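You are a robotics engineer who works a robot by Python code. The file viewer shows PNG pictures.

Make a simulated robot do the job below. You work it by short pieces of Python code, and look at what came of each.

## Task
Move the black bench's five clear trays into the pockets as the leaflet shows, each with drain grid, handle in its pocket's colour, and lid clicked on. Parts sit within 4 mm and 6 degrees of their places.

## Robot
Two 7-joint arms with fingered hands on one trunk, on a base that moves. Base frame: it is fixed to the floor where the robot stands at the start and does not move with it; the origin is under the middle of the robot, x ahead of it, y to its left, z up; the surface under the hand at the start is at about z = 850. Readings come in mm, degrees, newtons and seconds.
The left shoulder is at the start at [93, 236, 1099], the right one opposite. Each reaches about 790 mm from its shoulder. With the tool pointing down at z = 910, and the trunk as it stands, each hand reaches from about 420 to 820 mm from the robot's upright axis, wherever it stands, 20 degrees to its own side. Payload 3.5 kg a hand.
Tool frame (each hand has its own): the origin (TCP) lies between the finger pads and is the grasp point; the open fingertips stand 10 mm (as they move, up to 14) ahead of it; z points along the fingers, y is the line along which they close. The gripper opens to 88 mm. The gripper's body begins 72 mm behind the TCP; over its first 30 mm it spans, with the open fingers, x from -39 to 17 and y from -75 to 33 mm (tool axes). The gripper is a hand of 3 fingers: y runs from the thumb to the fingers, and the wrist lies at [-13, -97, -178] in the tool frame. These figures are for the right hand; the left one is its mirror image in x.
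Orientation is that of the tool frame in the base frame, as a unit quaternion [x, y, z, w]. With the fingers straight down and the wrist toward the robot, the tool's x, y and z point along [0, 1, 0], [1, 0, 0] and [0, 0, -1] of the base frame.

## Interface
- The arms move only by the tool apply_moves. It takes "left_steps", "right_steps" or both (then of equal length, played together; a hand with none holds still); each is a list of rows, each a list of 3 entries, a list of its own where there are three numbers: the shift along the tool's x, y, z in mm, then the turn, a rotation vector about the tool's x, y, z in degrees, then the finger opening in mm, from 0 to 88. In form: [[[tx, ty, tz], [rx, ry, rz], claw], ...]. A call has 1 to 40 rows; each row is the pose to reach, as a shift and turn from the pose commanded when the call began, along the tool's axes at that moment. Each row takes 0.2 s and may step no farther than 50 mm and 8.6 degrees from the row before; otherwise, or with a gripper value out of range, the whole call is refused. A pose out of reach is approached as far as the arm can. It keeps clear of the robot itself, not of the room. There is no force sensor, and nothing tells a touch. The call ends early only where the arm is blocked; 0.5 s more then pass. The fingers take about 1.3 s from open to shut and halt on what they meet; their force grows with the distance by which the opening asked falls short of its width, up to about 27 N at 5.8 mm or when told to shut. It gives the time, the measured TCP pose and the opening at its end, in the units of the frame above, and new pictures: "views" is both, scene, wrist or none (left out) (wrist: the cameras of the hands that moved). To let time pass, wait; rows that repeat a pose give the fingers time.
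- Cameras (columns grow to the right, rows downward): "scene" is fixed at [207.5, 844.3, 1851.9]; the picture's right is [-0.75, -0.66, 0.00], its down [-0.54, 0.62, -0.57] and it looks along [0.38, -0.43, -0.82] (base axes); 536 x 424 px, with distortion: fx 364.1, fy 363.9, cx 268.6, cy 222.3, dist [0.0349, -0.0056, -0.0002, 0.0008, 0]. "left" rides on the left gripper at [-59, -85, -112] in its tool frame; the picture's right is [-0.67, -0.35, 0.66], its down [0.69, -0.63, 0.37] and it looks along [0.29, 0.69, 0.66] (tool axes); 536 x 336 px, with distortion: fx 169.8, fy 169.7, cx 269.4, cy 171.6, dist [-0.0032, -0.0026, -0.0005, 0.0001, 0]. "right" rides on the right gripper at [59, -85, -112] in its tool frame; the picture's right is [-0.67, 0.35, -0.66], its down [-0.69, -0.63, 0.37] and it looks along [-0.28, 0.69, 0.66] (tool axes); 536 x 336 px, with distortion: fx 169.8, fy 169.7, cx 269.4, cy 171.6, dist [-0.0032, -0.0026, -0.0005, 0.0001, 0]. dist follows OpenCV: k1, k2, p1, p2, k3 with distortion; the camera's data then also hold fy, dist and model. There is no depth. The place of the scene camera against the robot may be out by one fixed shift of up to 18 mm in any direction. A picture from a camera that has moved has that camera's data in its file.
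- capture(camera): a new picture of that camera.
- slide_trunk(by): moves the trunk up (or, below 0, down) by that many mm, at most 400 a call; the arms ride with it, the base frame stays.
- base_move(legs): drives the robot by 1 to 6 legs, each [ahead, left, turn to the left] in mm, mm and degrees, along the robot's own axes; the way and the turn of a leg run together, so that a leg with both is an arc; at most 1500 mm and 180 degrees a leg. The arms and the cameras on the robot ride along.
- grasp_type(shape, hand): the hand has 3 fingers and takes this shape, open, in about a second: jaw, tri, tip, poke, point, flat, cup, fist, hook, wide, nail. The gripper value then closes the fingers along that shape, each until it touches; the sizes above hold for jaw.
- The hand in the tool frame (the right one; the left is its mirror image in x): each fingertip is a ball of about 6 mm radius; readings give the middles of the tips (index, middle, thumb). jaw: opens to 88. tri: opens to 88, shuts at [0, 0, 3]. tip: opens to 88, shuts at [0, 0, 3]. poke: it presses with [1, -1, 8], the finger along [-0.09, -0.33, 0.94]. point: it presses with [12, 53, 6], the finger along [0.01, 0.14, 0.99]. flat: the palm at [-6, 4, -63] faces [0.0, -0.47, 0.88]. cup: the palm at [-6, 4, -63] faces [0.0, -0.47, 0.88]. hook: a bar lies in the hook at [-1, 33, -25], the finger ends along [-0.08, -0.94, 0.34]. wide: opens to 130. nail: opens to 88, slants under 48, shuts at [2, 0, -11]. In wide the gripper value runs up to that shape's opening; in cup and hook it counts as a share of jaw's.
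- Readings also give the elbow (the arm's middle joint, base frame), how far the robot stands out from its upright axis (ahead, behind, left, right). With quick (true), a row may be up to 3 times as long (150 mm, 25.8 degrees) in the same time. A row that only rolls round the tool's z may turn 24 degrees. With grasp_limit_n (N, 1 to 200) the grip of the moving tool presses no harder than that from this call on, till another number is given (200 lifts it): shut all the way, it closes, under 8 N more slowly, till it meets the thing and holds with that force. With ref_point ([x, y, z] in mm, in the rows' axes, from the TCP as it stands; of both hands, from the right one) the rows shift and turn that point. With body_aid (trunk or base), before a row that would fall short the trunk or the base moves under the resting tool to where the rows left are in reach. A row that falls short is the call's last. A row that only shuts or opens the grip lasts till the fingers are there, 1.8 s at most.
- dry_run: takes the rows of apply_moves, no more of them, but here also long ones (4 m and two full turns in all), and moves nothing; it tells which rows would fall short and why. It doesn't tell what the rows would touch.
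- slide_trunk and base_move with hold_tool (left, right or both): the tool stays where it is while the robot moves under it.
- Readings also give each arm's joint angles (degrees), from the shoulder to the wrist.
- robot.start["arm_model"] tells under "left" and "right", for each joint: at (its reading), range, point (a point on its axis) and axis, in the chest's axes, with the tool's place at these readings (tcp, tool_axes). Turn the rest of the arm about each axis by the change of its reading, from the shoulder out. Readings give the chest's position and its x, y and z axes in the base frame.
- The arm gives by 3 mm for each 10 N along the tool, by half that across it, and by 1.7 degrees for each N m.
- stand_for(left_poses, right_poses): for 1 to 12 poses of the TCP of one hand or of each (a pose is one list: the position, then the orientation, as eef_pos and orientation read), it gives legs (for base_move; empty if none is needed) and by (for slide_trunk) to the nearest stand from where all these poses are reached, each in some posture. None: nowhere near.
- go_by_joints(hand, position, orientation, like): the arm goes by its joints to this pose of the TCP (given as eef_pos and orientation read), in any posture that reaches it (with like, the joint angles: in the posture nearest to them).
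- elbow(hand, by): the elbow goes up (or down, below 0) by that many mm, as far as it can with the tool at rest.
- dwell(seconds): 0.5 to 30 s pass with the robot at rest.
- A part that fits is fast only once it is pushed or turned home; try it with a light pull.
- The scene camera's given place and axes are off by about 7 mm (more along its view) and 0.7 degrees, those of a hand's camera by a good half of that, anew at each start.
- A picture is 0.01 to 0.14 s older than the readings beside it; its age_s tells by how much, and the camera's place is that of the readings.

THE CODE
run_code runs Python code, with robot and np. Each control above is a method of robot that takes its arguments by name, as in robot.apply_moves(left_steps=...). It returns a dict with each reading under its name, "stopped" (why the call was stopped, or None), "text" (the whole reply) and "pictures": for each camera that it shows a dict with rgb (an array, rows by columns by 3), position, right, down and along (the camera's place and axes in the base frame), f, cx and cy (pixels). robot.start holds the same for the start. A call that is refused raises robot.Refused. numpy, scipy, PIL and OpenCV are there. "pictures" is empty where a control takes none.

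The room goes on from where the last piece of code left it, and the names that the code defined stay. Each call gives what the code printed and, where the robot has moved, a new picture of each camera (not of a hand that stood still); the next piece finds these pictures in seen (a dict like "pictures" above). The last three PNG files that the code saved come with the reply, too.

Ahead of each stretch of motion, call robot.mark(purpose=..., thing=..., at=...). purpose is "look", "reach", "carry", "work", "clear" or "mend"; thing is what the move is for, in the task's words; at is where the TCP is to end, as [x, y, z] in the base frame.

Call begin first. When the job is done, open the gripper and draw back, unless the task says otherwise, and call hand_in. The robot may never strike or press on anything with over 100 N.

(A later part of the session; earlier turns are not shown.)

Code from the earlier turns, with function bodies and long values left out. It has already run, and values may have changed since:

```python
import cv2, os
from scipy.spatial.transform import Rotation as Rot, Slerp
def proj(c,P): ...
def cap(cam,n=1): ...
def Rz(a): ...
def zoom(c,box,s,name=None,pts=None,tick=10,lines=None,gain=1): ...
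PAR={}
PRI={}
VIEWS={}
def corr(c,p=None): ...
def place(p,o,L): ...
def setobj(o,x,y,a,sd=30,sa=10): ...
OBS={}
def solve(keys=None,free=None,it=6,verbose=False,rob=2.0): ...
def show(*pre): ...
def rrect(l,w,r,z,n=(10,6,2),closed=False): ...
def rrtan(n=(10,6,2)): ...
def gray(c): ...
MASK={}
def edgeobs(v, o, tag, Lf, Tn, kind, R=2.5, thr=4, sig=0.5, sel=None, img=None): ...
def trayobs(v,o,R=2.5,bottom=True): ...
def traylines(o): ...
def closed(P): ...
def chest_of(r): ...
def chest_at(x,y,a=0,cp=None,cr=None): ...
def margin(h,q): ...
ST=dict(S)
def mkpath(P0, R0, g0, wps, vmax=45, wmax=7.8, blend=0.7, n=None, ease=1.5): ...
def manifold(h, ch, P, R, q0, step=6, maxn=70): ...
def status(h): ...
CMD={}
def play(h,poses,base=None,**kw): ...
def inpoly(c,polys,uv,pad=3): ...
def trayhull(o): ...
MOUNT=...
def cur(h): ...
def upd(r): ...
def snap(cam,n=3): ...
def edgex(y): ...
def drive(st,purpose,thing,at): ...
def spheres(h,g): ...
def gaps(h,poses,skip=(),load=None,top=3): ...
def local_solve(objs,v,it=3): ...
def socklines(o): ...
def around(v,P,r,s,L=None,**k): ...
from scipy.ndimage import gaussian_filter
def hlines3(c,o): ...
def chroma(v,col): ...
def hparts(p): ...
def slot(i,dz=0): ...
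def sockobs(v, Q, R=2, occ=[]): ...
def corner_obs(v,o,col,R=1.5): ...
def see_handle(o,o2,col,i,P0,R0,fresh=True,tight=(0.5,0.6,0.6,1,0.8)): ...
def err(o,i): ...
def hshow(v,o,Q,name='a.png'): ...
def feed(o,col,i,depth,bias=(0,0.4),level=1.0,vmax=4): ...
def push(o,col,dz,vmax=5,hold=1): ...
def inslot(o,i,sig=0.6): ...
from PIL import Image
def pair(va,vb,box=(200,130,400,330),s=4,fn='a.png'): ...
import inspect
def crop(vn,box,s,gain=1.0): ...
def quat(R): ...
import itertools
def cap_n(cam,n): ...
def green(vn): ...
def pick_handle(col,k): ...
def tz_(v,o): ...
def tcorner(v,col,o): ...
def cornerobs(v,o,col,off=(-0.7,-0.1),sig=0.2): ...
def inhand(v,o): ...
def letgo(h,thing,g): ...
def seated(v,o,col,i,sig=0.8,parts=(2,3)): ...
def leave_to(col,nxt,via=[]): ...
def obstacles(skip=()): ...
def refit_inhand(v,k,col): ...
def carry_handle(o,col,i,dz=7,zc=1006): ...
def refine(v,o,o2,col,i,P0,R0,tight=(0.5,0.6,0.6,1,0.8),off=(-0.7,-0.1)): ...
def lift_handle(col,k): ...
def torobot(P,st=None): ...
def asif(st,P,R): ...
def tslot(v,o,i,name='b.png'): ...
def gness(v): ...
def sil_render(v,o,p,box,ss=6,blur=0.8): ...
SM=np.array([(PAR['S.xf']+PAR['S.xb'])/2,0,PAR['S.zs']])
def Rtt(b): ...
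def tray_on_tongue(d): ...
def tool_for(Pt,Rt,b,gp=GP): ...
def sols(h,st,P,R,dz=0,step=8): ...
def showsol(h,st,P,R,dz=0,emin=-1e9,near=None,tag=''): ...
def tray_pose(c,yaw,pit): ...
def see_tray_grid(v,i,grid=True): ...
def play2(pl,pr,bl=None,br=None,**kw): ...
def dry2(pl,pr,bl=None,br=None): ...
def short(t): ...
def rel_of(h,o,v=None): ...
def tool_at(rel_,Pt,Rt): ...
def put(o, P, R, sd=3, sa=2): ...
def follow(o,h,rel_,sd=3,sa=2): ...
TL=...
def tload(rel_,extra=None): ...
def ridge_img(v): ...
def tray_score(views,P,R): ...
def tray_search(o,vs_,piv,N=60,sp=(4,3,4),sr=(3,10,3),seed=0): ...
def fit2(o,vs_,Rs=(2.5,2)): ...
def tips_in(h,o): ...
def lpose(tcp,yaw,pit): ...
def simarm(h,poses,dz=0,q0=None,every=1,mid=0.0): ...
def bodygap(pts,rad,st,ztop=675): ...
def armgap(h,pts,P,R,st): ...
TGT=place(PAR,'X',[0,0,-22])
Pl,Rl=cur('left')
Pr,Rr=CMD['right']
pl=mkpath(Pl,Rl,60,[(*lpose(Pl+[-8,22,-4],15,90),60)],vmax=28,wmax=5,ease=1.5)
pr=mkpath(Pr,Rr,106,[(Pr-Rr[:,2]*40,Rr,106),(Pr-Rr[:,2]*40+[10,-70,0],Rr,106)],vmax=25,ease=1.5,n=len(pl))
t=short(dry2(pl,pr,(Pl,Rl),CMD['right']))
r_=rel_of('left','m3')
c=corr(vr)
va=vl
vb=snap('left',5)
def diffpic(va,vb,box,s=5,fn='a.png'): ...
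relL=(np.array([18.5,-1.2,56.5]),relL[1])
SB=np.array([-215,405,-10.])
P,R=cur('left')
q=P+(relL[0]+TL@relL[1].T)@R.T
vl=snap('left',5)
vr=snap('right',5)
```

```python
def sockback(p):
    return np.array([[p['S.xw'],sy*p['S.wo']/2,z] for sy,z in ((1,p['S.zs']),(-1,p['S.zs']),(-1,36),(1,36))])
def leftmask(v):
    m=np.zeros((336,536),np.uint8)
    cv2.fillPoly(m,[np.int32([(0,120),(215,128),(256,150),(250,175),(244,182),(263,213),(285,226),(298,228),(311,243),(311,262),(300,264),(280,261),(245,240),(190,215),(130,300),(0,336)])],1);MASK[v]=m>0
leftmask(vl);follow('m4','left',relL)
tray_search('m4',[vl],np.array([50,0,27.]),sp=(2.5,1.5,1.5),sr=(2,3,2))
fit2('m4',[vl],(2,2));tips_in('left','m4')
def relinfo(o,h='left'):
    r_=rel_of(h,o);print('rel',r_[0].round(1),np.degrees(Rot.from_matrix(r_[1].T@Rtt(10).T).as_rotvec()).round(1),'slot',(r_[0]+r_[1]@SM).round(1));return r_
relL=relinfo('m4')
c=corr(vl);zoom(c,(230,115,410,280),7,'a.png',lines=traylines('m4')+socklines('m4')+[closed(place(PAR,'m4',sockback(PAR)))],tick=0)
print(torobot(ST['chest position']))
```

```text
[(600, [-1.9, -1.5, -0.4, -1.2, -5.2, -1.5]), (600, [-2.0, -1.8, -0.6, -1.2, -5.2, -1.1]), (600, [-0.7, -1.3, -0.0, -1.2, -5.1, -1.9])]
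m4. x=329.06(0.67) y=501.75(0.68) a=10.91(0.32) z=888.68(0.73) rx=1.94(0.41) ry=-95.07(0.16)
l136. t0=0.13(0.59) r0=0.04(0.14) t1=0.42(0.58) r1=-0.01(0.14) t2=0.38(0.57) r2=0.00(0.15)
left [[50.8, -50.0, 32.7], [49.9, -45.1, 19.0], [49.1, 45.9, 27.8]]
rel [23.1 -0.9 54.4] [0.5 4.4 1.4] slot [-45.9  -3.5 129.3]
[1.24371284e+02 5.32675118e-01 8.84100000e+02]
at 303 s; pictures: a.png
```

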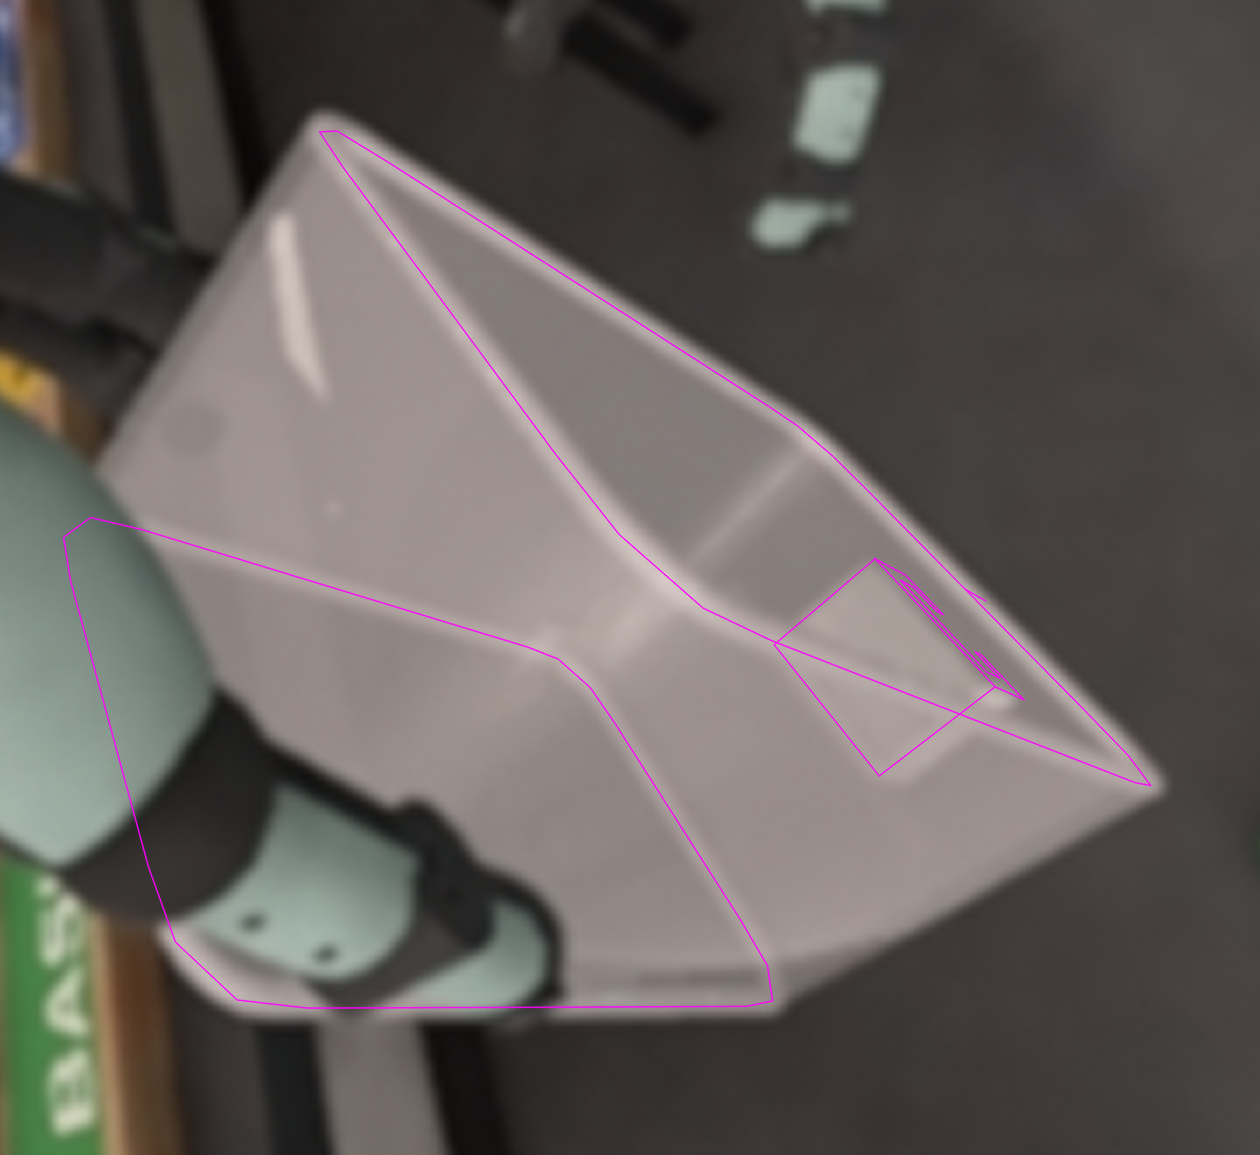

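```python
stB=np.array(ST['robot x, y, heading']);CPl=torobot(ST['chest position']);CRl=Rz(-stB[2])@np.array(ST['chest axes']).T
SF=np.array([0,372,-10.]);chF=chest_at(*SF,cp=CPl,cr=CRl)
Pf,Rf_=tool_at(relL,*tray_on_tongue(-22));print(Pf.round(),Rf_[:,2].round(2))
for dz,dd in ((45,-22),(0,-22),(0,21)):
    P,R=tool_at(relL,*tray_on_tongue(dd));P=P+[0,0,dz]
    for q,pts in manifold('left',chF,P,R,[40,20,-50,60,125,-40,-130],step=25,maxn=2): print(dz,dd,q.round().astype(int).tolist(),pts[3].round().astype(int).tolist(),'gap %.0f'%armgap('left',pts,P,R,SF))
res=[];m_,Rm=MOUNT['right']
for u,v_ in ((70,170),(80,220)):
  dc=np.array([(u-269.4)/169.8,(v_-171.6)/169.7,1]);dt=Rm@dc;dt/=np.linalg.norm(dt)
  for cx,cy,cz in itertools.product((320,360),(200,260),(200,240,280)):
    C=np.array([cx,cy,cz],float);dw=(TGT-C)/np.linalg.norm(TGT-C);R0=Rot.align_vectors([dw],[dt])[0].as_matrix()
    for roll in (60,90,120,150):
        R=Rot.from_rotvec(dw*np.radians(roll)).as_matrix()@R0;P=C-R@m_;Wp=P+R@[-13,-97,-178]
        if np.linalg.norm(Wp-(chF[0]+chF[1]@[55,-235,16]))>585: continue
        Rc=R@Rm;f=lambda X:(lambda y:y[:2]/y[2]*169.8)(Rc.T@(X-C));s=np.linalg.norm(f(TGT+[0,0,1])-f(TGT))
        S=[(min(margin('right',q),30)+min(armgap('right',pts,P,R,SF),30),q,pts) for q,pts in manifold('right',chF,P,R,[40,10,-20,45,125,-90,-135],step=15,maxn=5) if q[5]<0 and q[3]>0 and margin('right',q)>8]
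        if S:
            sc,q,pts=max(S,key=lambda s_:s_[0]);res.append((s,(u,v_),C,roll,P,R,q,armgap('right',pts,P,R,SF)))
res.sort(key=lambda r:-r[0])
for i,(s,uv,C,roll,P,R,q,g) in enumerate(res[:14]): print(i,'%.2f'%s,uv,C,roll,'TCP',P.round(),'z',R[:,2].round(2),q.round().astype(int).tolist(),'gap %.0f'%g)
```

```text
[411. 482. 193.] [ 0.25 -0.07 -0.96]
45 -22 [45, 49, -78, 79, 138, -5, -129] [336, 744, 645] gap 142
45 -22 [43, 49, -74, 79, 120, -7, -112] [326, 745, 641] gap 142
45 -22 [38, 47, -66, 79, 105, -12, -100] [308, 747, 633] gap 142
45 -22 [31, 43, -53, 79, 95, -21, -94] [275, 745, 620] gap 142
45 -22 [24, 36, -37, 78, 88, -34, -93] [232, 729, 602] gap 142
0 -22 [42, 40, -71, 63, 152, -14, -145] [313, 710, 613] gap 127
0 -22 [38, 38, -63, 62, 134, -17, -131] [297, 711, 607] gap 127
0 -22 [33, 35, -52, 62, 117, -23, -120] [274, 707, 598] gap 127
0 -22 [28, 30, -38, 62, 103, -32, -113] [245, 695, 587] gap 127
0 -22 [24, 22, -22, 62, 91, -43, -111] [216, 672, 575] gap 115
0 21 [35, 39, -68, 65, 151, -12, -151] [283, 721, 607] gap 96
0 21 [32, 38, -61, 65, 133, -15, -136] [267, 720, 603] gap 96
0 21 [28, 35, -51, 65, 116, -21, -125] [245, 716, 596] gap 96
0 21 [23, 29, -37, 65, 102, -30, -118] [215, 703, 587] gap 96
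0 21 [18, 21, -21, 64, 91, -41, -115] [185, 677, 577] gap 96
0 0.92 (70, 170) [320. 260. 240.] 60 TCP [308. 411. 259.] z [ 0.45  0.82 -0.35] [44, 6, -60, 34, 148, -66, 159] gap 31
1 0.88 (70, 170) [320. 260. 280.] 90 TCP [372. 403. 292.] z [ 0.53  0.64 -0.56] [36, 7, -39, 52, 128, -59, -163] gap 43
2 0.88 (70, 170) [360. 260. 280.] 90 TCP [380. 411. 290.] z [ 0.4   0.73 -0.55] [42, -2, -22, 40, 112, -79, -157] gap 31
3 0.86 (80, 220) [320. 260. 280.] 120 TCP [387. 397. 280.] z [ 0.36  0.65 -0.68] [43, 4, -38, 38, 139, -66, -147] gap 52
4 0.85 (70, 170) [320. 200. 280.] 90 TCP [356. 346. 309.] z [ 0.5   0.74 -0.45] [29, 6, -18, 55, 122, -87, -156] gap 40
5 0.85 (70, 170) [360. 200. 280.] 90 TCP [369. 350. 308.] z [ 0.39  0.81 -0.44] [37, 1, -10, 46, 115, -100, -154] gap 38
6 0.84 (70, 170) [360. 200. 280.] 120 TCP [426. 337. 296.] z [ 0.42  0.69 -0.6 ] [45, 3, -14, 32, 129, -86, -144] gap 67
7 0.84 (70, 170) [320. 260. 280.] 120 TCP [421. 374. 275.] z [ 0.5  0.5 -0.7] [38, 4, -31, 44, 137, -53, -152] gap 41
8 0.84 (80, 220) [360. 200. 280.] 120 TCP [382. 350. 299.] z [ 0.23  0.79 -0.57] [50, 6, -31, 27, 139, -94, -146] gap 81
9 0.84 (80, 220) [320. 200. 280.] 120 TCP [373. 342. 298.] z [ 0.34  0.74 -0.58] [38, 5, -18, 42, 129, -90, -139] gap 51
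10 0.84 (70, 170) [320. 200. 240.] 60 TCP [293. 347. 271.] z [ 0.4   0.89 -0.24] [42, 15, -59, 40, 152, -78, 157] gap 28
11 0.83 (70, 170) [320. 200. 280.] 120 TCP [410. 323. 294.] z [ 0.5   0.61 -0.61] [34, 4, -12, 46, 128, -78, -142] gap 38
12 0.81 (80, 220) [320. 260. 280.] 90 TCP [332. 412. 282.] z [ 0.34  0.72 -0.61] [37, 4, -37, 49, 116, -72, -154] gap 36
13 0.79 (80, 220) [360. 260. 280.] 90 TCP [334. 411. 277.] z [ 0.2   0.77 -0.6 ] [44, -1, -30, 39, 108, -86, -155] gap 38
at 303 s; pictures: none, as the robot has not moved
```

```python
_,_,_,_,PcF,RcF,qcF,_=res[11]
PlF,RlF=tool_at(relL,*tray_on_tongue(-22));PlF=PlF+[0,0,50]
PlB,RlB=asif(SF,PlF,RlF);PcB,RcB=asif(SF,PcF,RcF)
Pl,Rl=cur('left');Pr,Rr=cur('right')
from scipy.spatial.transform import Slerp
def slp(R0,R1,t): return Slerp([0,1],Rot.from_matrix([R0,R1]))([t]).as_matrix()[0]
pl=mkpath(Pl,Rl,60,[(np.array([300,520,760.]),slp(Rl,RlB,0.35),60),(np.array([265,530,480.]),slp(Rl,RlB,0.75),60),(PlB,RlB,60)],vmax=35,ease=3.5,blend=2)
pr=mkpath(Pr,Rr,100,[(np.array([295,325,640.]),slp(Rr,RcB,0.35),60),(np.array([255,330,450.]),slp(Rr,RcB,0.75),30),(PcB,RcB,30)],vmax=35,ease=3,blend=2,n=len(pl))
print(len(pl),len(pr),short(dry2(pl,pr)));simarm('left',pl,every=3);simarm('right',pr,every=3)
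def hh(pl,pr):
    out=[]
    for (P,R,g),(P2,R2,g2) in zip(pl,pr):
        A=np.vstack([spheres('left',84),tload(relL)[1]]);B=spheres('right',g2)
        d=np.linalg.norm((P+A[:,:3]@R.T)[:,None]-(P2+B[:,:3]@R2.T)[None],axis=2)-A[:,3][:,None]-B[:,3][None];out.append(round(d.min()))
    return out
print(hh(pl,pr))
```

```text
24 24 every row is in reach
0 [297, 495, 933] e0 [112, 89, -32, 122, 145, -99, 30] elbow [205, 823, 956] wrist [256, 586, 1110]
3 [298, 505, 860] e0 [92, 97, -25, 130, 136, -82, 15] elbow [171, 854, 936] wrist [260, 599, 1036]
6 [298, 519, 758] e0 [67, 104, -25, 137, 122, -56, -6] elbow [136, 873, 936] wrist [265, 616, 933]
9 [287, 524, 656] e0 [54, 99, -33, 139, 98, -43, -11] elbow [141, 878, 896] wrist [257, 623, 830]
12 [274, 527, 553] e0 [44, 87, -41, 134, 79, -38, -17] elbow [139, 877, 823] wrist [248, 629, 727]
15 [257, 528, 452] e0 [38, 74, -48, 122, 69, -32, -30] elbow [123, 864, 752] wrist [235, 631, 625]
18 [230, 522, 352] e0 [36, 62, -56, 106, 66, -23, -46] elbow [108, 836, 692] wrist [211, 627, 525]
21 [206, 516, 262] e0 [48, 54, -80, 86, 82, -2, -71] elbow [140, 789, 663] wrist [189, 622, 435]
23 [201, 515, 243] e0 [57, 51, -96, 81, 77, 10, -64] elbow [170, 763, 665] wrist [184, 621, 416]
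0 [273, 360, 808] e7 [71, 40, -31, 143, 63, -70, -25] elbow [119, -14, 697] wrist [155, 211, 872]
3 [281, 348, 750] e0 [59, 42, -31, 140, 62, -57, -38] elbow [68, -30, 665] wrist [165, 194, 816]
6 [290, 332, 675] e0 [51, 46, -34, 131, 67, -39, -57] elbow [24, -49, 656] wrist [184, 173, 742]
9 [286, 326, 600] e0 [48, 49, -43, 121, 82, -23, -80] elbow [8, -62, 660] wrist [191, 160, 667]
12 [271, 328, 524] e0 [42, 44, -44, 110, 112, -24, -114] elbow [-19, -41, 632] wrist [185, 156, 590]
15 [253, 331, 449] e0 [35, 33, -39, 95, 128, -38, -129] elbow [-51, 3, 597] wrist [177, 154, 512]
18 [229, 342, 377] e0 [33, 24, -37, 77, 137, -50, -139] elbow [-62, 46, 577] wrist [161, 161, 437]
21 [205, 354, 309] e0 [35, 15, -34, 54, 146, -64, -148] elbow [-47, 93, 568] wrist [143, 169, 366]
23 [199, 356, 294] e0 [37, 12, -33, 46, 148, -68, -150] elbow [-37, 107, 567] wrist [139, 171, 349]
[34, 38, 46, 58, 71, 85, 98, 107, 112, 113, 113, 113, 114, 116, 117, 115, 108, 101, 95, 89, 85, 81, 79, 78]
at 303 s; pictures: scene
```

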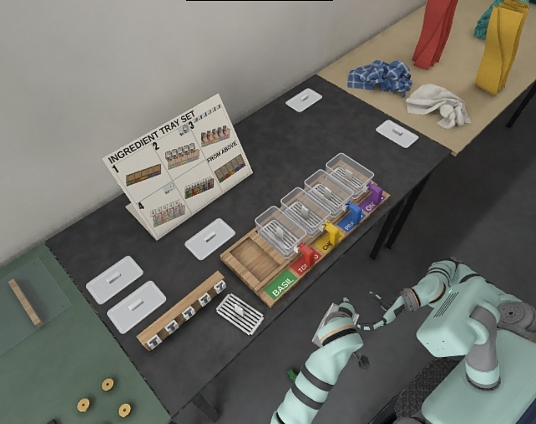

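```python
M=manifold('left',chest_of(ST),Pl,Rl,ST['left_joint angles'],step=14,maxn=7)
for q,pts in M: print(q.round().astype(int).tolist(),pts[3].round().astype(int).tolist(),round(margin('left',q)))
q=[q for q,pts in M if pts[3][2]<850 and margin('left',q)>10]
simarm('left',pl,q0=max(q,key=lambda q:q[1]),every=3)
```

```text
[172, 97, -103, 123, 146, -78, 12] [145, 835, 1027] -2
[163, 97, -92, 123, 146, -80, 14] [152, 835, 1019] 7
[154, 97, -82, 123, 146, -82, 16] [159, 835, 1011] 16
[145, 97, -72, 122, 146, -85, 18] [166, 834, 1003] 18
[137, 96, -61, 122, 146, -87, 21] [174, 833, 994] 18
[128, 94, -51, 122, 145, -91, 24] [183, 830, 984] 19
[120, 92, -41, 122, 145, -95, 27] [194, 827, 972] 19
[113, 89, -32, 121, 145, -100, 31] [207, 821, 958] 19
[108, 84, -24, 121, 146, -106, 36] [222, 812, 941] 18
[104, 79, -17, 121, 147, -114, 42] [239, 798, 923] 17
[102, 73, -11, 120, 149, -123, 49] [254, 782, 906] 15
[100, 68, -7, 120, 152, -132, 56] [267, 764, 890] 12
[100, 63, -3, 120, 156, -141, 63] [278, 747, 878] 8
[100, 59, 0, 120, 161, -150, 71] [286, 731, 869] 3
[100, 56, 1, 120, 167, -159, 79] [291, 719, 863] -3
Traceback (most recent call last):
  File "code166", line 4, in <module>
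    simarm('left',pl,q0=max(q,key=lambda q:q[1]),every=3)
                        ~~~^^^^^^^^^^^^^^^^^^^^^
ValueError: max() iterable argument is empty
at 303 s; pictures: none, as the robot has not moved
```

```python
q0=M[9][0]
pl=mkpath(Pl,Rl,60,[(np.array([322,485,800.]),slp(Rl,RlB,0.3),60),(np.array([335,490,600.]),slp(Rl,RlB,0.6),60),(np.array([290,505,400.]),slp(Rl,RlB,0.85),60),(PlB,RlB,60)],vmax=35,ease=3.5,blend=2)
pr=mkpath(Pr,Rr,100,[(np.array([290,300,640.]),slp(Rr,RcB,0.35),60),(np.array([255,310,450.]),slp(Rr,RcB,0.75),30),(PcB,RcB,30)],vmax=35,ease=3,blend=2,n=len(pl))
simarm('left',pl,q0=q0,every=3);print(hh(pl,pr),gaps('left',pl,(),tload(relL)))
print(max((P+np.vstack([spheres('left',84),tload(relL)[1]])[:,:3]@R.T)[:,0].max() for P,R,g in pl))
```

```text
0 [298, 494, 933] e0 [103, 79, -16, 121, 146, -114, 41] elbow [239, 799, 919] wrist [257, 585, 1110]
3 [311, 489, 862] e0 [85, 74, -9, 127, 135, -108, 33] elbow [237, 805, 859] wrist [273, 583, 1038]
6 [324, 486, 762] e0 [65, 64, -4, 131, 120, -106, 21] elbow [216, 801, 766] wrist [291, 583, 937]
9 [331, 488, 661] e0 [48, 51, -3, 129, 105, -104, 3] elbow [164, 786, 679] wrist [301, 588, 836]
12 [326, 493, 562] e0 [36, 38, -3, 123, 92, -99, -19] elbow [97, 762, 620] wrist [300, 595, 735]
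15 [304, 500, 463] e0 [26, 28, -3, 114, 82, -91, -42] elbow [32, 738, 590] wrist [281, 604, 636]
18 [272, 507, 369] e0 [20, 21, -4, 102, 76, -79, -64] elbow [-13, 715, 578] wrist [252, 612, 541]
21 [222, 513, 281] e0 [16, 16, -4, 88, 74, -67, -87] elbow [-44, 696, 574] wrist [205, 618, 453]
24 [201, 515, 243] e0 [15, 14, -4, 79, 76, -62, -98] elbow [-47, 686, 572] wrist [185, 621, 416]
[33, 37, 43, 51, 62, 71, 81, 93, 101, 106, 109, 110, 110, 109, 110, 110, 109, 106, 101, 95, 90, 85, 81, 79, 78] [('bench', (np.float64(70.9), 5, 42)), ('F0', (np.float64(105.2), 9, 16)), ('rack', (np.float64(112.9), 4, 42))]
377.32149547287247
at 303 s; pictures: none, as the robot has not moved
```

```python
robot.mark(purpose='mend',thing='green handle',at=[float(x) for x in PlB.round(1)])
upd(robot.elbow(hand='left',by=-35));status('left');print(ST['left_elbow'])
t=short(dry2(pl,pr));print(t);assert 'every row' in t
play2(pl,pr);print(ST['left_elbow'],ST['right_elbow'],ST['left_fingertips'],ST['chest position'],ST['stands out'])
vl=snap('left',5);vr=snap('right',5);leftmask(vl);follow('m5','left',relL)
tray_search('m5',[vl],np.array([50,0,27.]),sp=(2.5,1.5,1.5),sr=(2,3,2));fit2('m5',[vl],(2,2));tips_in('left','m5');relL=relinfo('m5')
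def mlines(o): return traylines(o)[:2]+socklines(o)+[closed(place(PAR,o,sockback(PAR)))]
c=corr(vl);zoom(c,(150,100,450,336),4,'a.png',lines=mlines('m5')+hlines3(c,'X'),tick=0);c=corr(vr);zoom(c,(0,40,300,336),4,'b.png',lines=mlines('m5')+hlines3(c,'X'),tick=0)
```

```text
left pos [298.5 493.7 936.7] yaw -77.6 z-axis [ 0.186  0.04  -0.982] gap 79.9 q [106, 80, -18, 121, 148, -114, 42] stopped None t 304.2
[237.9, 801.4, 927.0]
every row is in reach
left pos [200.1 514.  241.8] yaw -99.8 z-axis [ 0.247 -0.067 -0.967] gap 80.3 q [15, 16, -7, 81, 77, -60, -96] stopped None t 310.2
right pos [196.7 358.2 294. ] yaw 104.0 z-axis [ 0.502  0.614 -0.609] gap 30.1 q [33, 7, -19, 49, 133, -73, -144] stopped None t 310.2
[-48.6, 697.6, 572.7] [-53.9, 127.9, 561.6] [[-3.9, 48.8, 1.8], [8.8, 43.3, 5.2], [1.1, -46.3, 2.0]] [-86.7, 383.3, 882.8] [441.0, 253.0, 376.0, 316.0]
[(567, [-3.2, -0.2, -1.4, 0.1, -3.1, -1.6]), (567, [-4.7, -1.3, -2.0, 0.1, -2.9, -2.0]), (566, [-3.3, 0.4, -1.4, 0.1, -3.1, -1.1])]
m5. x=239.41(0.66) y=509.88(0.70) a=-11.69(0.34) z=195.91(0.73) rx=3.10(0.47) ry=-102.08(0.16)
l138. t0=-0.01(0.58) r0=-0.02(0.14) t1=-0.06(0.58) r1=0.01(0.14) t2=0.47(0.57) r2=0.00(0.15)
left [[54.3, -49.1, 32.4], [51.2, -43.6, 19.7], [49.1, 45.9, 28.4]]
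rel [26.6 -2.9 54.8] [0.4 7.3 3.2] slot [-38.4  -8.  133.1]
at 310 s; pictures: scene, right, left, a.png, b.png
```

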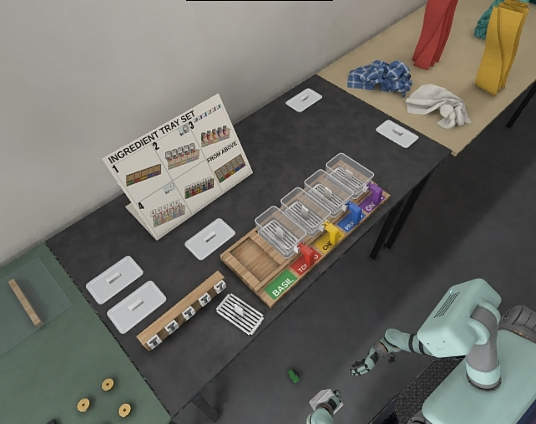

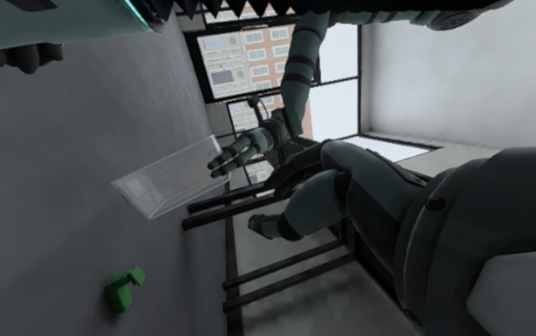

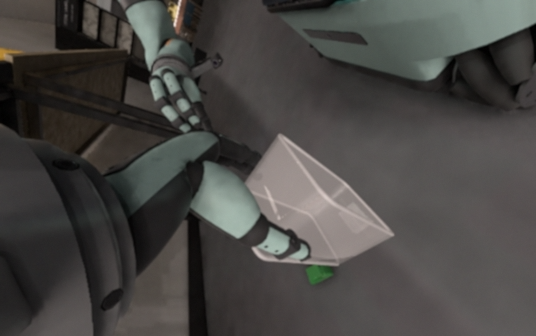

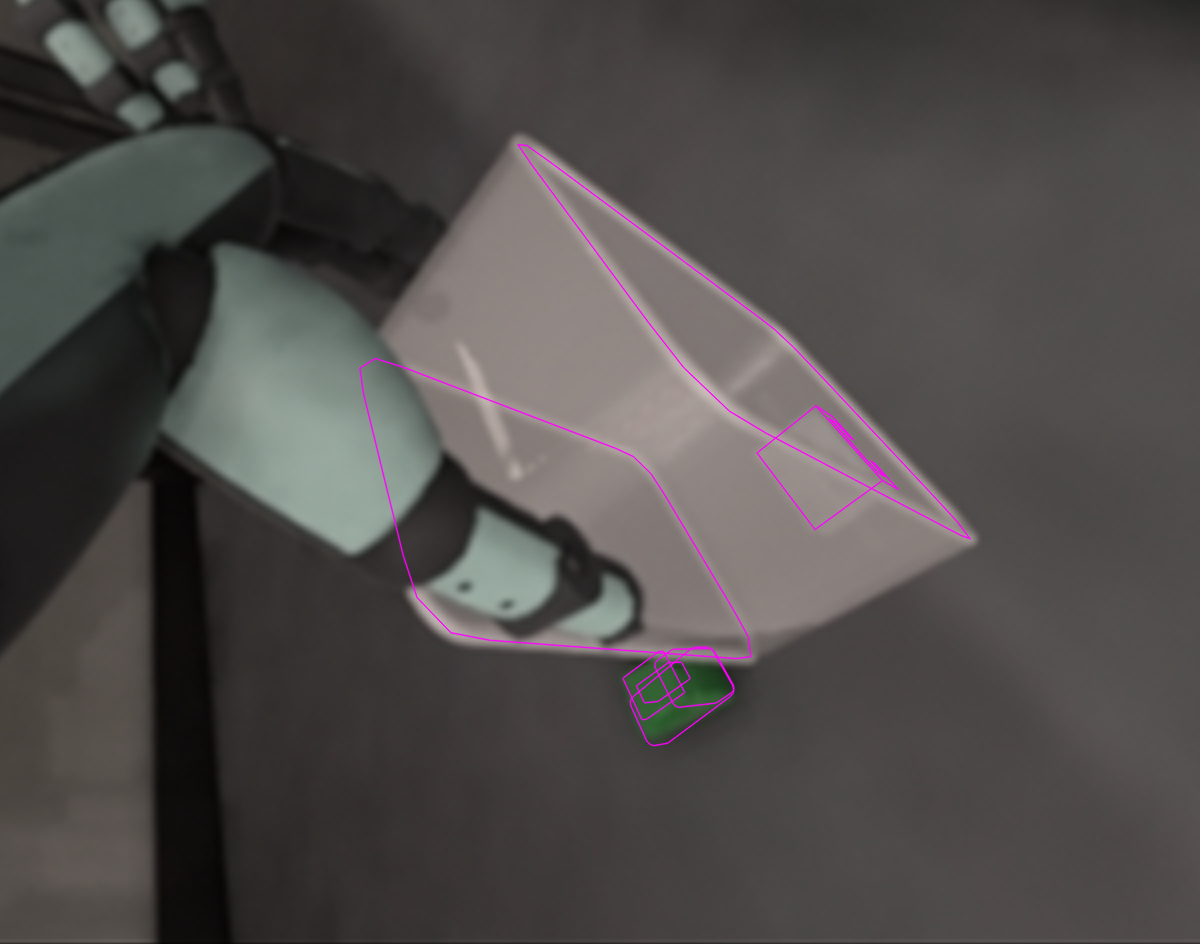

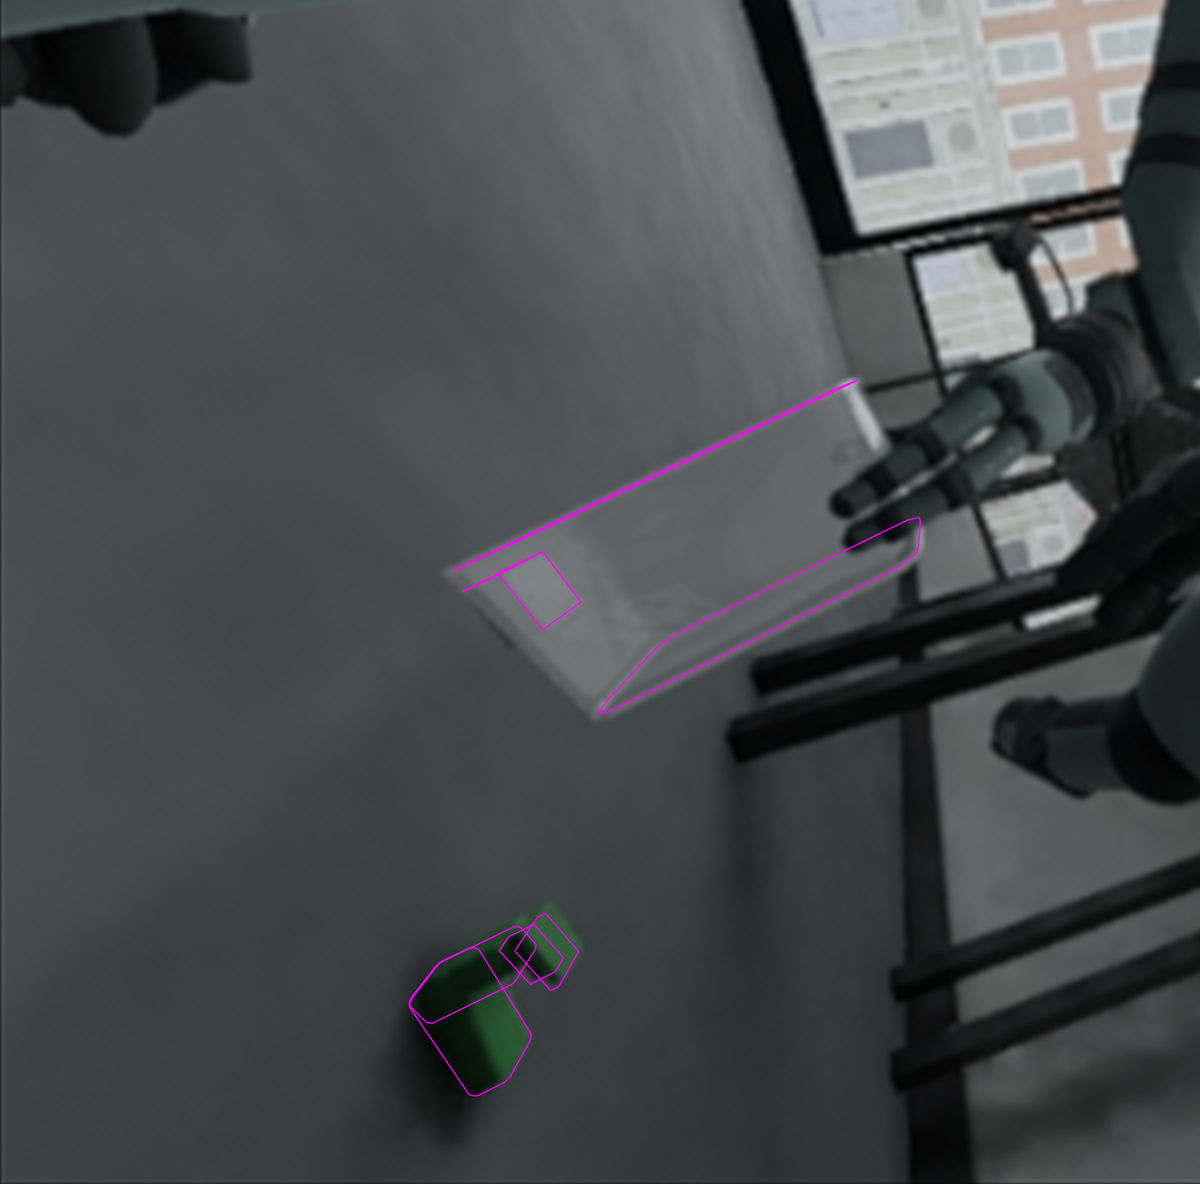

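```python
def gimg(v):
    im=VIEWS[v]['rgb'].astype(float);return 60*(im[...,1]-0.5*(im[...,0]+im[...,2]))/(gaussian_filter(im.mean(-1),0.5)+15)
def xobs(v,o='X',R=2.5,occ=[],thr=2.0,sig=0.5,lin=True):
    c=corr(v);PP=hparts(PAR);UV=[proj(c,place(PAR,o,P)) for P in PP];HU=[cv2.convexHull(np.float32(u),returnPoints=False,clockwise=True).ravel() for u in UV]
    off=np.cumsum([0]+[len(P) for P in PP]);I=[];J=[];Tt=[];allP=np.vstack(PP);step=1.5
    for k in range(4):
        h=HU[k];u=UV[k];acc=step/2
        for a,b in zip(h,np.roll(h,-1)):
            l=np.linalg.norm(u[b]-u[a])
            while acc<l:
                t=acc/l;q=u[a]*(1-t)+u[b]*t;acc+=step
                if any(cv2.pointPolygonTest(np.float32(UV[m][HU[m]]),(float(q[0]),float(q[1])),True)>-1.2 for m in range(4) if m!=k): continue
                I.append(off[k]+a);J.append(off[k]+b);Tt.append(t)
            acc-=l
    I=np.array(I);J=np.array(J);Tt=np.array(Tt)[:,None]
    def Lf(p): A=np.vstack(hparts(p));return A[I]*(1-Tt)+A[J]*Tt
    Tn=allP[J]-allP[I];Tn/=np.linalg.norm(Tn,axis=1,keepdims=True)
    return edgeobs(v,o,'sil',Lf,Tn,'down',R,thr=thr,sig=sig,sel=~inpoly(c,occ,proj(c,place(PAR,o,Lf(PAR))),1),img=chroma(v,'green') if lin else gimg(v))
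setobj('X',354,492,-10,4,4);PRI['X.z']=(48.2,1.5);PRI['X.ry']=(-99.6,2);PRI['X.rx']=(0,0.5)
XV=[vl,vr]
for R_ in (3,2.5,2):
    xobs(vl,R=R_,occ=[trayhull('m5')]);xobs(vr,R=R_)
    solve(keys=[k for k in OBS if k[0] in XV],free=lambda n:n.split('.')[0] in ['X']+XV,it=3)
show('X.',vl+'.',vr+'.')
c=corr(vr);a=around(vr,place(PAR,'X',(-28,0,-26)),32,12,hlines3(c,'X'),tick=0,gain=2.5);b=around(vr,place(PAR,'X',(-28,0,-26)),32,12,None,tick=0,gain=2.5);Image.fromarray(np.hstack([a,b])).save('a.png')
P,R=cur('left');q=P+(relL[0]+TL@relL[1].T)@R.T;print('lowest',q[:,2].min().round())
```

```text
X. x=352.84(0.86) y=494.89(0.58) a=-15.52(0.67) z=49.83(0.82) rx=-0.28(0.45) ry=-99.46(0.35)
l138. t0=0.01(0.31) r0=-0.03(0.08) t1=-0.02(0.29) r1=0.01(0.09) t2=0.49(0.32) r2=0.01(0.08)
r139. t0=-0.22(0.57) r0=0.05(0.13) t1=0.30(0.57) r1=-0.01(0.11) t2=-0.31(0.55) r2=0.03(0.12)
lowest 97.0
at 310 s; pictures: a.png
```

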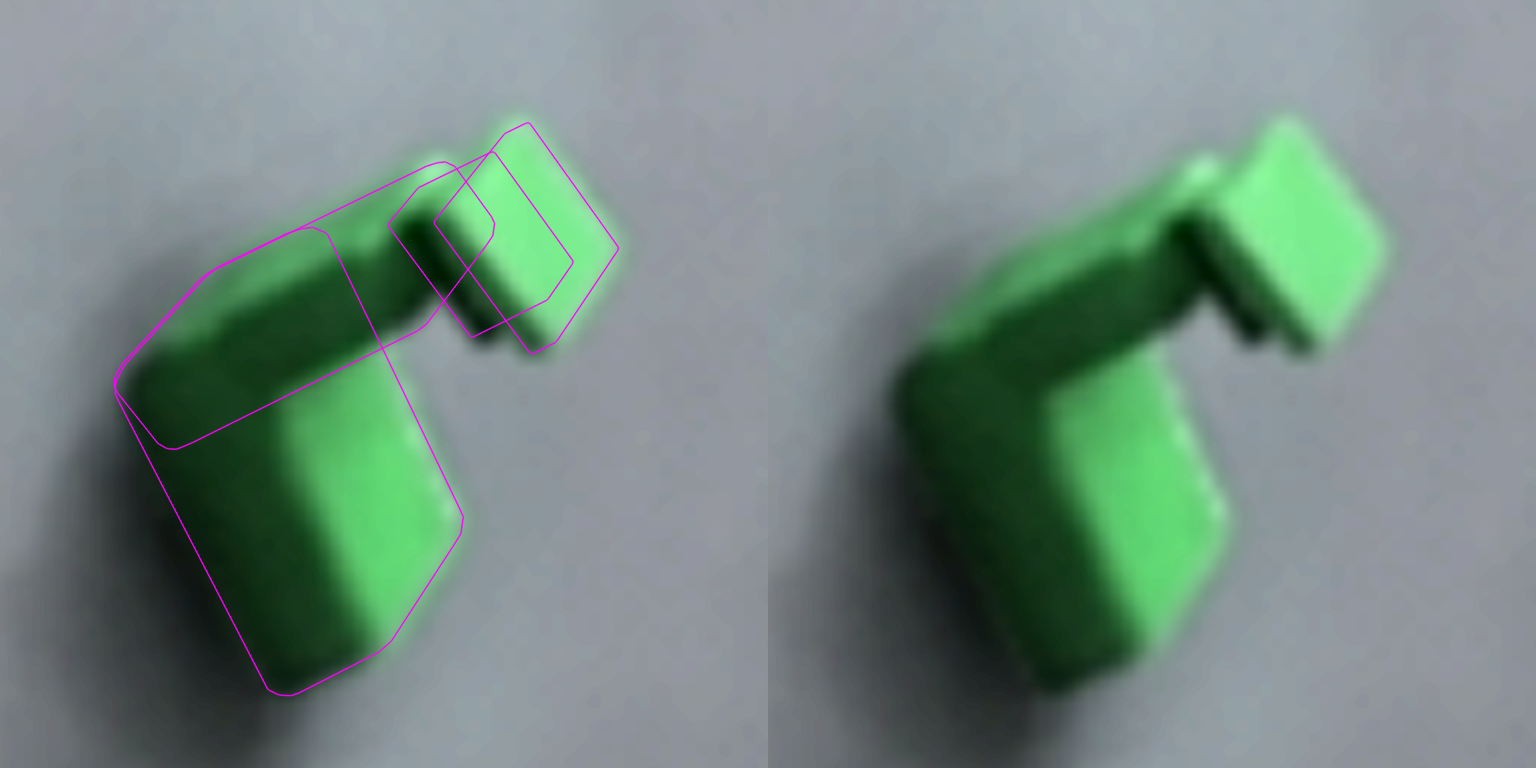

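```python
P,R=cur('left');st=np.array(ST['robot x, y, heading']);d=Rz(st[2])[:2,0]*165
drive(np.r_[st[:2]+d,st[2]],'mend','green handle',P+np.r_[d,0]);print(ST['left_fingertips'],ST['stands out'],ST['left_elbow'],ST['right_elbow'])
NM=[5]
def look2(search=True,fitx=True,showpic=True):
    global vl,vr,relL
    NM[0]+=1;o=f'm{NM[0]}';vl=snap('left',6);vr=snap('right',6);leftmask(vl);follow(o,'left',relL)
    if search: tray_search(o,[vl],np.array([50,0,27.]),sp=(2,1.2,1.2),sr=(1.5,2.5,1.5))
    for R_ in (2,2):
        trayobs(vl,o,R_);local_solve([o],vl)
    tips_in('left',o);relL=relinfo(o);show(o+'.');return o
def pic2(o,x='X',gl=1.3,gr=2.2):
    c=corr(vl);L=mlines(o)+hlines3(c,x);ctr=place(PAR,x,(0,0,-30));a=np.vstack([around(vl,ctr,48,7,L,tick=0,gain=gl),around(vl,ctr,48,7,None,tick=0,gain=gl)])
    c=corr(vr);L=mlines(o)+hlines3(c,x);b=np.vstack([around(vr,ctr,56,6,L,tick=0,gain=gr),around(vr,ctr,56,6,None,tick=0,gain=gr)])
    Image.fromarray(np.hstack([a,b])).save('a.png')
o=look2();pic2(o)
```

```text
leg [165.  -0.] -> [-53.2, 376.7, -10.1] stopped None clear 257
left pos [363.  486.2 242.7] yaw -100.3 z-axis [ 0.246 -0.071 -0.967] gap 76.5 q [15, 16, -7, 81, 77, -60, -96] stopped None t 312.1
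right pos [360.2 330.4 295.1] yaw 104.0 z-axis [ 0.502  0.614 -0.609] gap 30.1 q [33, 7, -19, 49, 133, -73, -144] stopped None t 312.1
[[-4.5, 47.6, 2.5], [8.8, 43.3, 5.2], [-0.7, -45.3, 1.6]] [441.0, 264.0, 377.0, 316.0] [115.0, 668.6, 573.6] [109.2, 97.5, 561.3]
[(551, [-2.1, -1.1, -0.2, 0.1, -0.4, -0.7]), (551, [-2.0, -1.2, -0.2, 0.1, -0.4, -0.7]), (551, [-2.4, -0.3, -0.2, 0.0, -0.6, 0.3])]
left [[53.6, -48.1, 32.8], [51.1, -43.8, 19.4], [49.4, 44.7, 29.8]]
rel [26.8 -3.1 54.5] [0.3 7.8 3.2] slot [-37.6  -8.2 133.4]
m6. x=403.03(0.67) y=481.07(0.68) a=-12.11(0.35) z=196.40(0.74) rx=3.04(0.49) ry=-102.77(0.16)
at 312 s; pictures: scene, right, left, a.png
```

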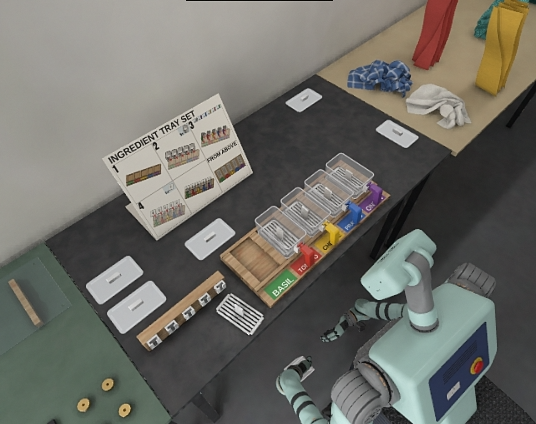

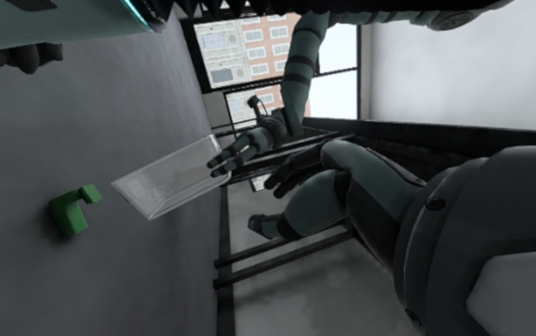

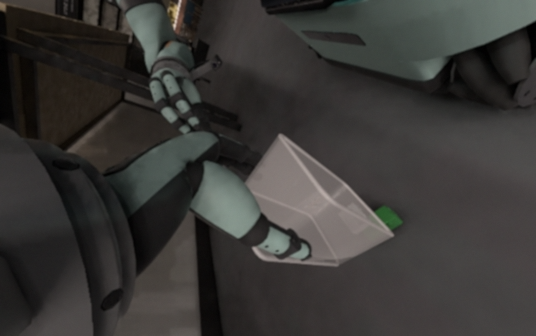

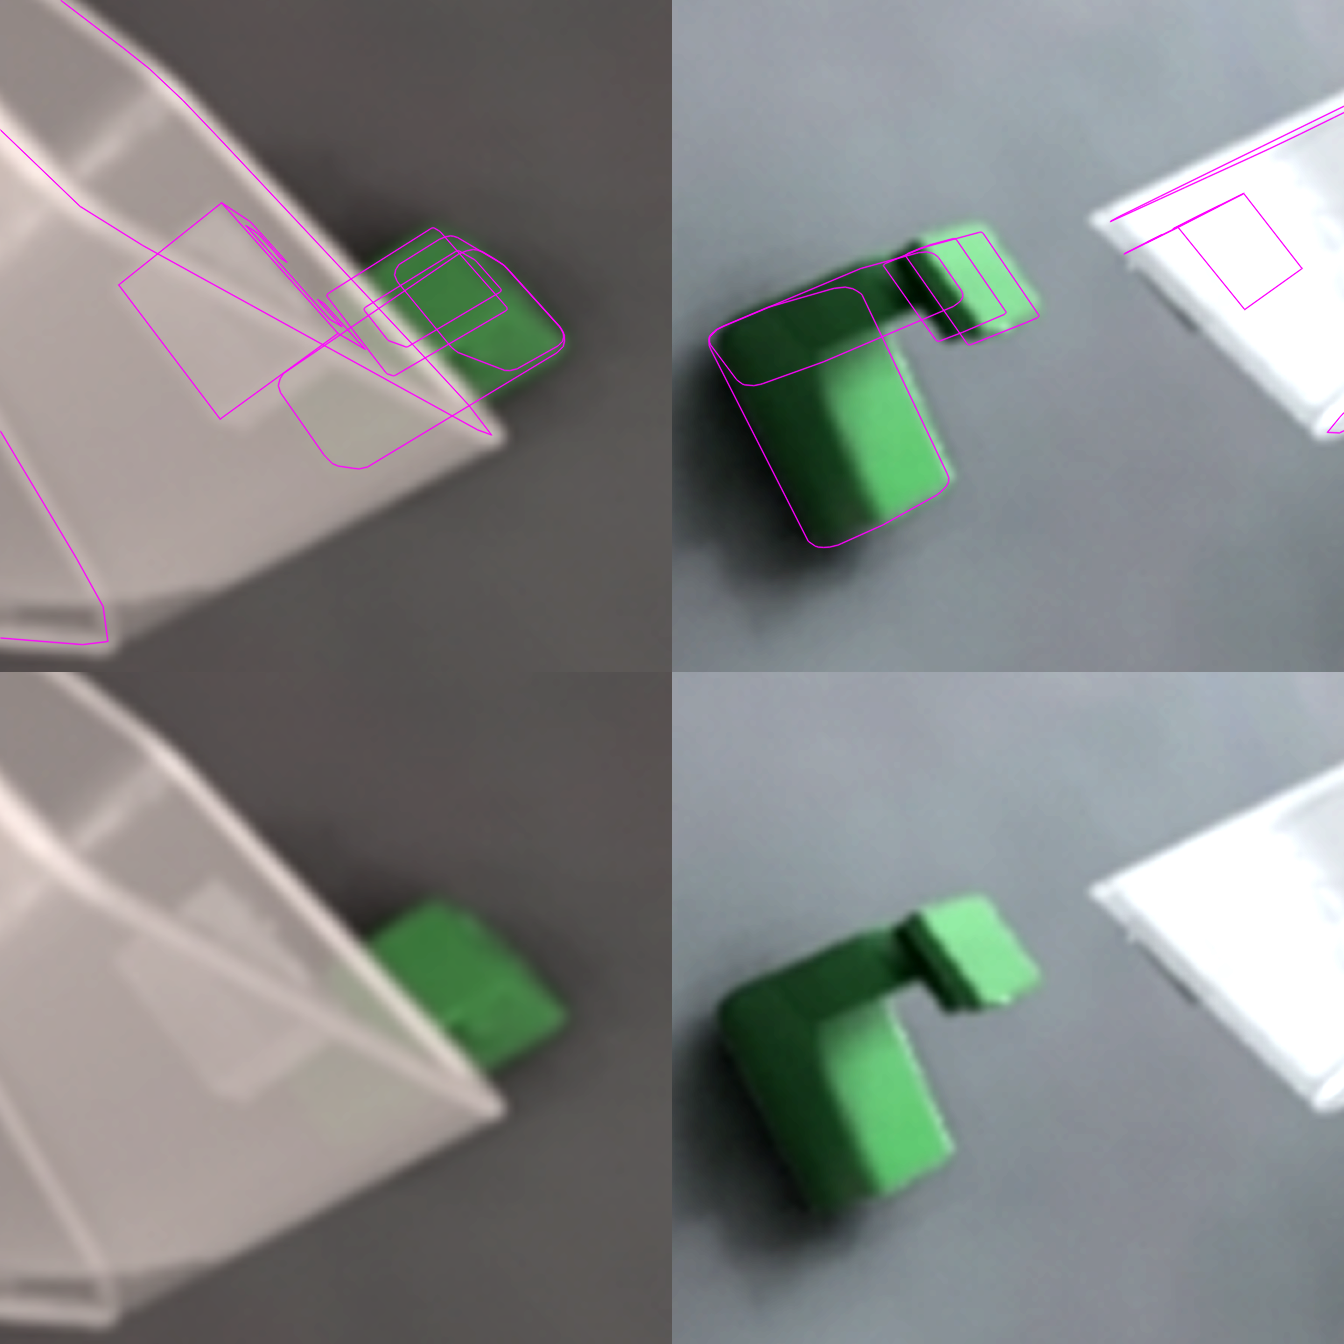

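```python
vr=snap('right',16);vl=snap('left',10);leftmask(vl)
def sockbox(o):
    x0,x1,w,z0,z1=PAR['S.xo'],PAR['S.xw'],PAR['S.wo']/2,36,PAR['S.zs'];L=[]
    for x in (x0,x1): L.append(closed(place(PAR,o,[[x,-w,z0],[x,w,z0],[x,w,z1],[x,-w,z1]])))
    for y in (-w,w):
        for z in (z0,z1): L.append(place(PAR,o,[[x0,y,z],[x1,y,z]]))
    return L
c=corr(vr);L=traylines(o)[:2]+sockbox(o)
im=VIEWS[vr]['rgb'];print(im[160:220,105:165].min(),im[160:220,105:165].max())
def stretch(v,box,s,L=None,lo=None,hi=None):
    c=dict(corr(v));im=c['rgb'].astype(float);sub=im[box[1]:box[3],box[0]:box[2]];lo=np.percentile(sub,0.5) if lo is None else lo;hi=np.percentile(sub,99.8) if hi is None else hi
    c['rgb']=np.clip((im-lo)/(hi-lo)*255,0,255);return zoom(c,box,s,lines=L,tick=0)
Image.fromarray(np.hstack([stretch(vr,(102,160,172,230),11,L),stretch(vr,(102,160,172,230),11)])).save('a.png')
Image.fromarray(stretch(vr,(100,120,250,235),9,L)).save('b.png')
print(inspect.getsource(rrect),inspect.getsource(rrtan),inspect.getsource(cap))
```

```text
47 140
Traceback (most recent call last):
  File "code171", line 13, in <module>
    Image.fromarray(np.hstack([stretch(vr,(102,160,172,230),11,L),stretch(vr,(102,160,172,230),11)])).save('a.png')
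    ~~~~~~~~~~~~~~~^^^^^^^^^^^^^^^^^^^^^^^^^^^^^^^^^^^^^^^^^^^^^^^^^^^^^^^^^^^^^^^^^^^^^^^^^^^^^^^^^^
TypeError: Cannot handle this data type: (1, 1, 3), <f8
at 312 s; pictures: none, as the robot has not moved
```

```python
def stretch(v,box,s,L=None,lo=None,hi=None):
    c=dict(corr(v));im=c['rgb'].astype(float);sub=im[box[1]:box[3],box[0]:box[2]];lo=np.percentile(sub,0.5) if lo is None else lo;hi=np.percentile(sub,99.8) if hi is None else hi
    c['rgb']=np.clip((im-lo)/(hi-lo)*255,0,255).astype(np.uint8);return np.asarray(zoom(c,box,s,lines=L,tick=0)).astype(np.uint8)
Image.fromarray(np.hstack([stretch(vr,(102,160,172,230),11,L),stretch(vr,(102,160,172,230),11)])).save('a.png')
Image.fromarray(stretch(vr,(100,120,250,235),9,L)).save('b.png')
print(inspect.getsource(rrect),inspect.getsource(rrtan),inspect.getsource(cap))
```

```text
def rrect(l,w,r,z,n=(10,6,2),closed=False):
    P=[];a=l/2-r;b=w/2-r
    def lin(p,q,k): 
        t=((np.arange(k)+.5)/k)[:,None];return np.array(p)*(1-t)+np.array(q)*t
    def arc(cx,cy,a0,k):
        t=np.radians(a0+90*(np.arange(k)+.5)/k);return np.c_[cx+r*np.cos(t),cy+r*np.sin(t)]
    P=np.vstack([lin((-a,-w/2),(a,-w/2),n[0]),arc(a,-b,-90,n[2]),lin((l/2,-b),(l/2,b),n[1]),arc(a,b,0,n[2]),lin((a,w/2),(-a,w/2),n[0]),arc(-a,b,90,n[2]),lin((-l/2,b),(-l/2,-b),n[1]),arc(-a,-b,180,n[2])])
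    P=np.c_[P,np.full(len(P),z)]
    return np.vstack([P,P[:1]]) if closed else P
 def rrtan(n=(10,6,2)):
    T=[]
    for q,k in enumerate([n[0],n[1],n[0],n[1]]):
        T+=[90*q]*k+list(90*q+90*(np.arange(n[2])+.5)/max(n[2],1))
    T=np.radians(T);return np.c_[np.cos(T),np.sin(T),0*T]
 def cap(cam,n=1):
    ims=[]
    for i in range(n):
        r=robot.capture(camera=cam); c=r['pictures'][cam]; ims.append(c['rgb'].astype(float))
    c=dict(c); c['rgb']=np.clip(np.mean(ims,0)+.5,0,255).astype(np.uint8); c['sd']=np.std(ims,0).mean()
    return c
at 312 s; pictures: a.png, b.png
```

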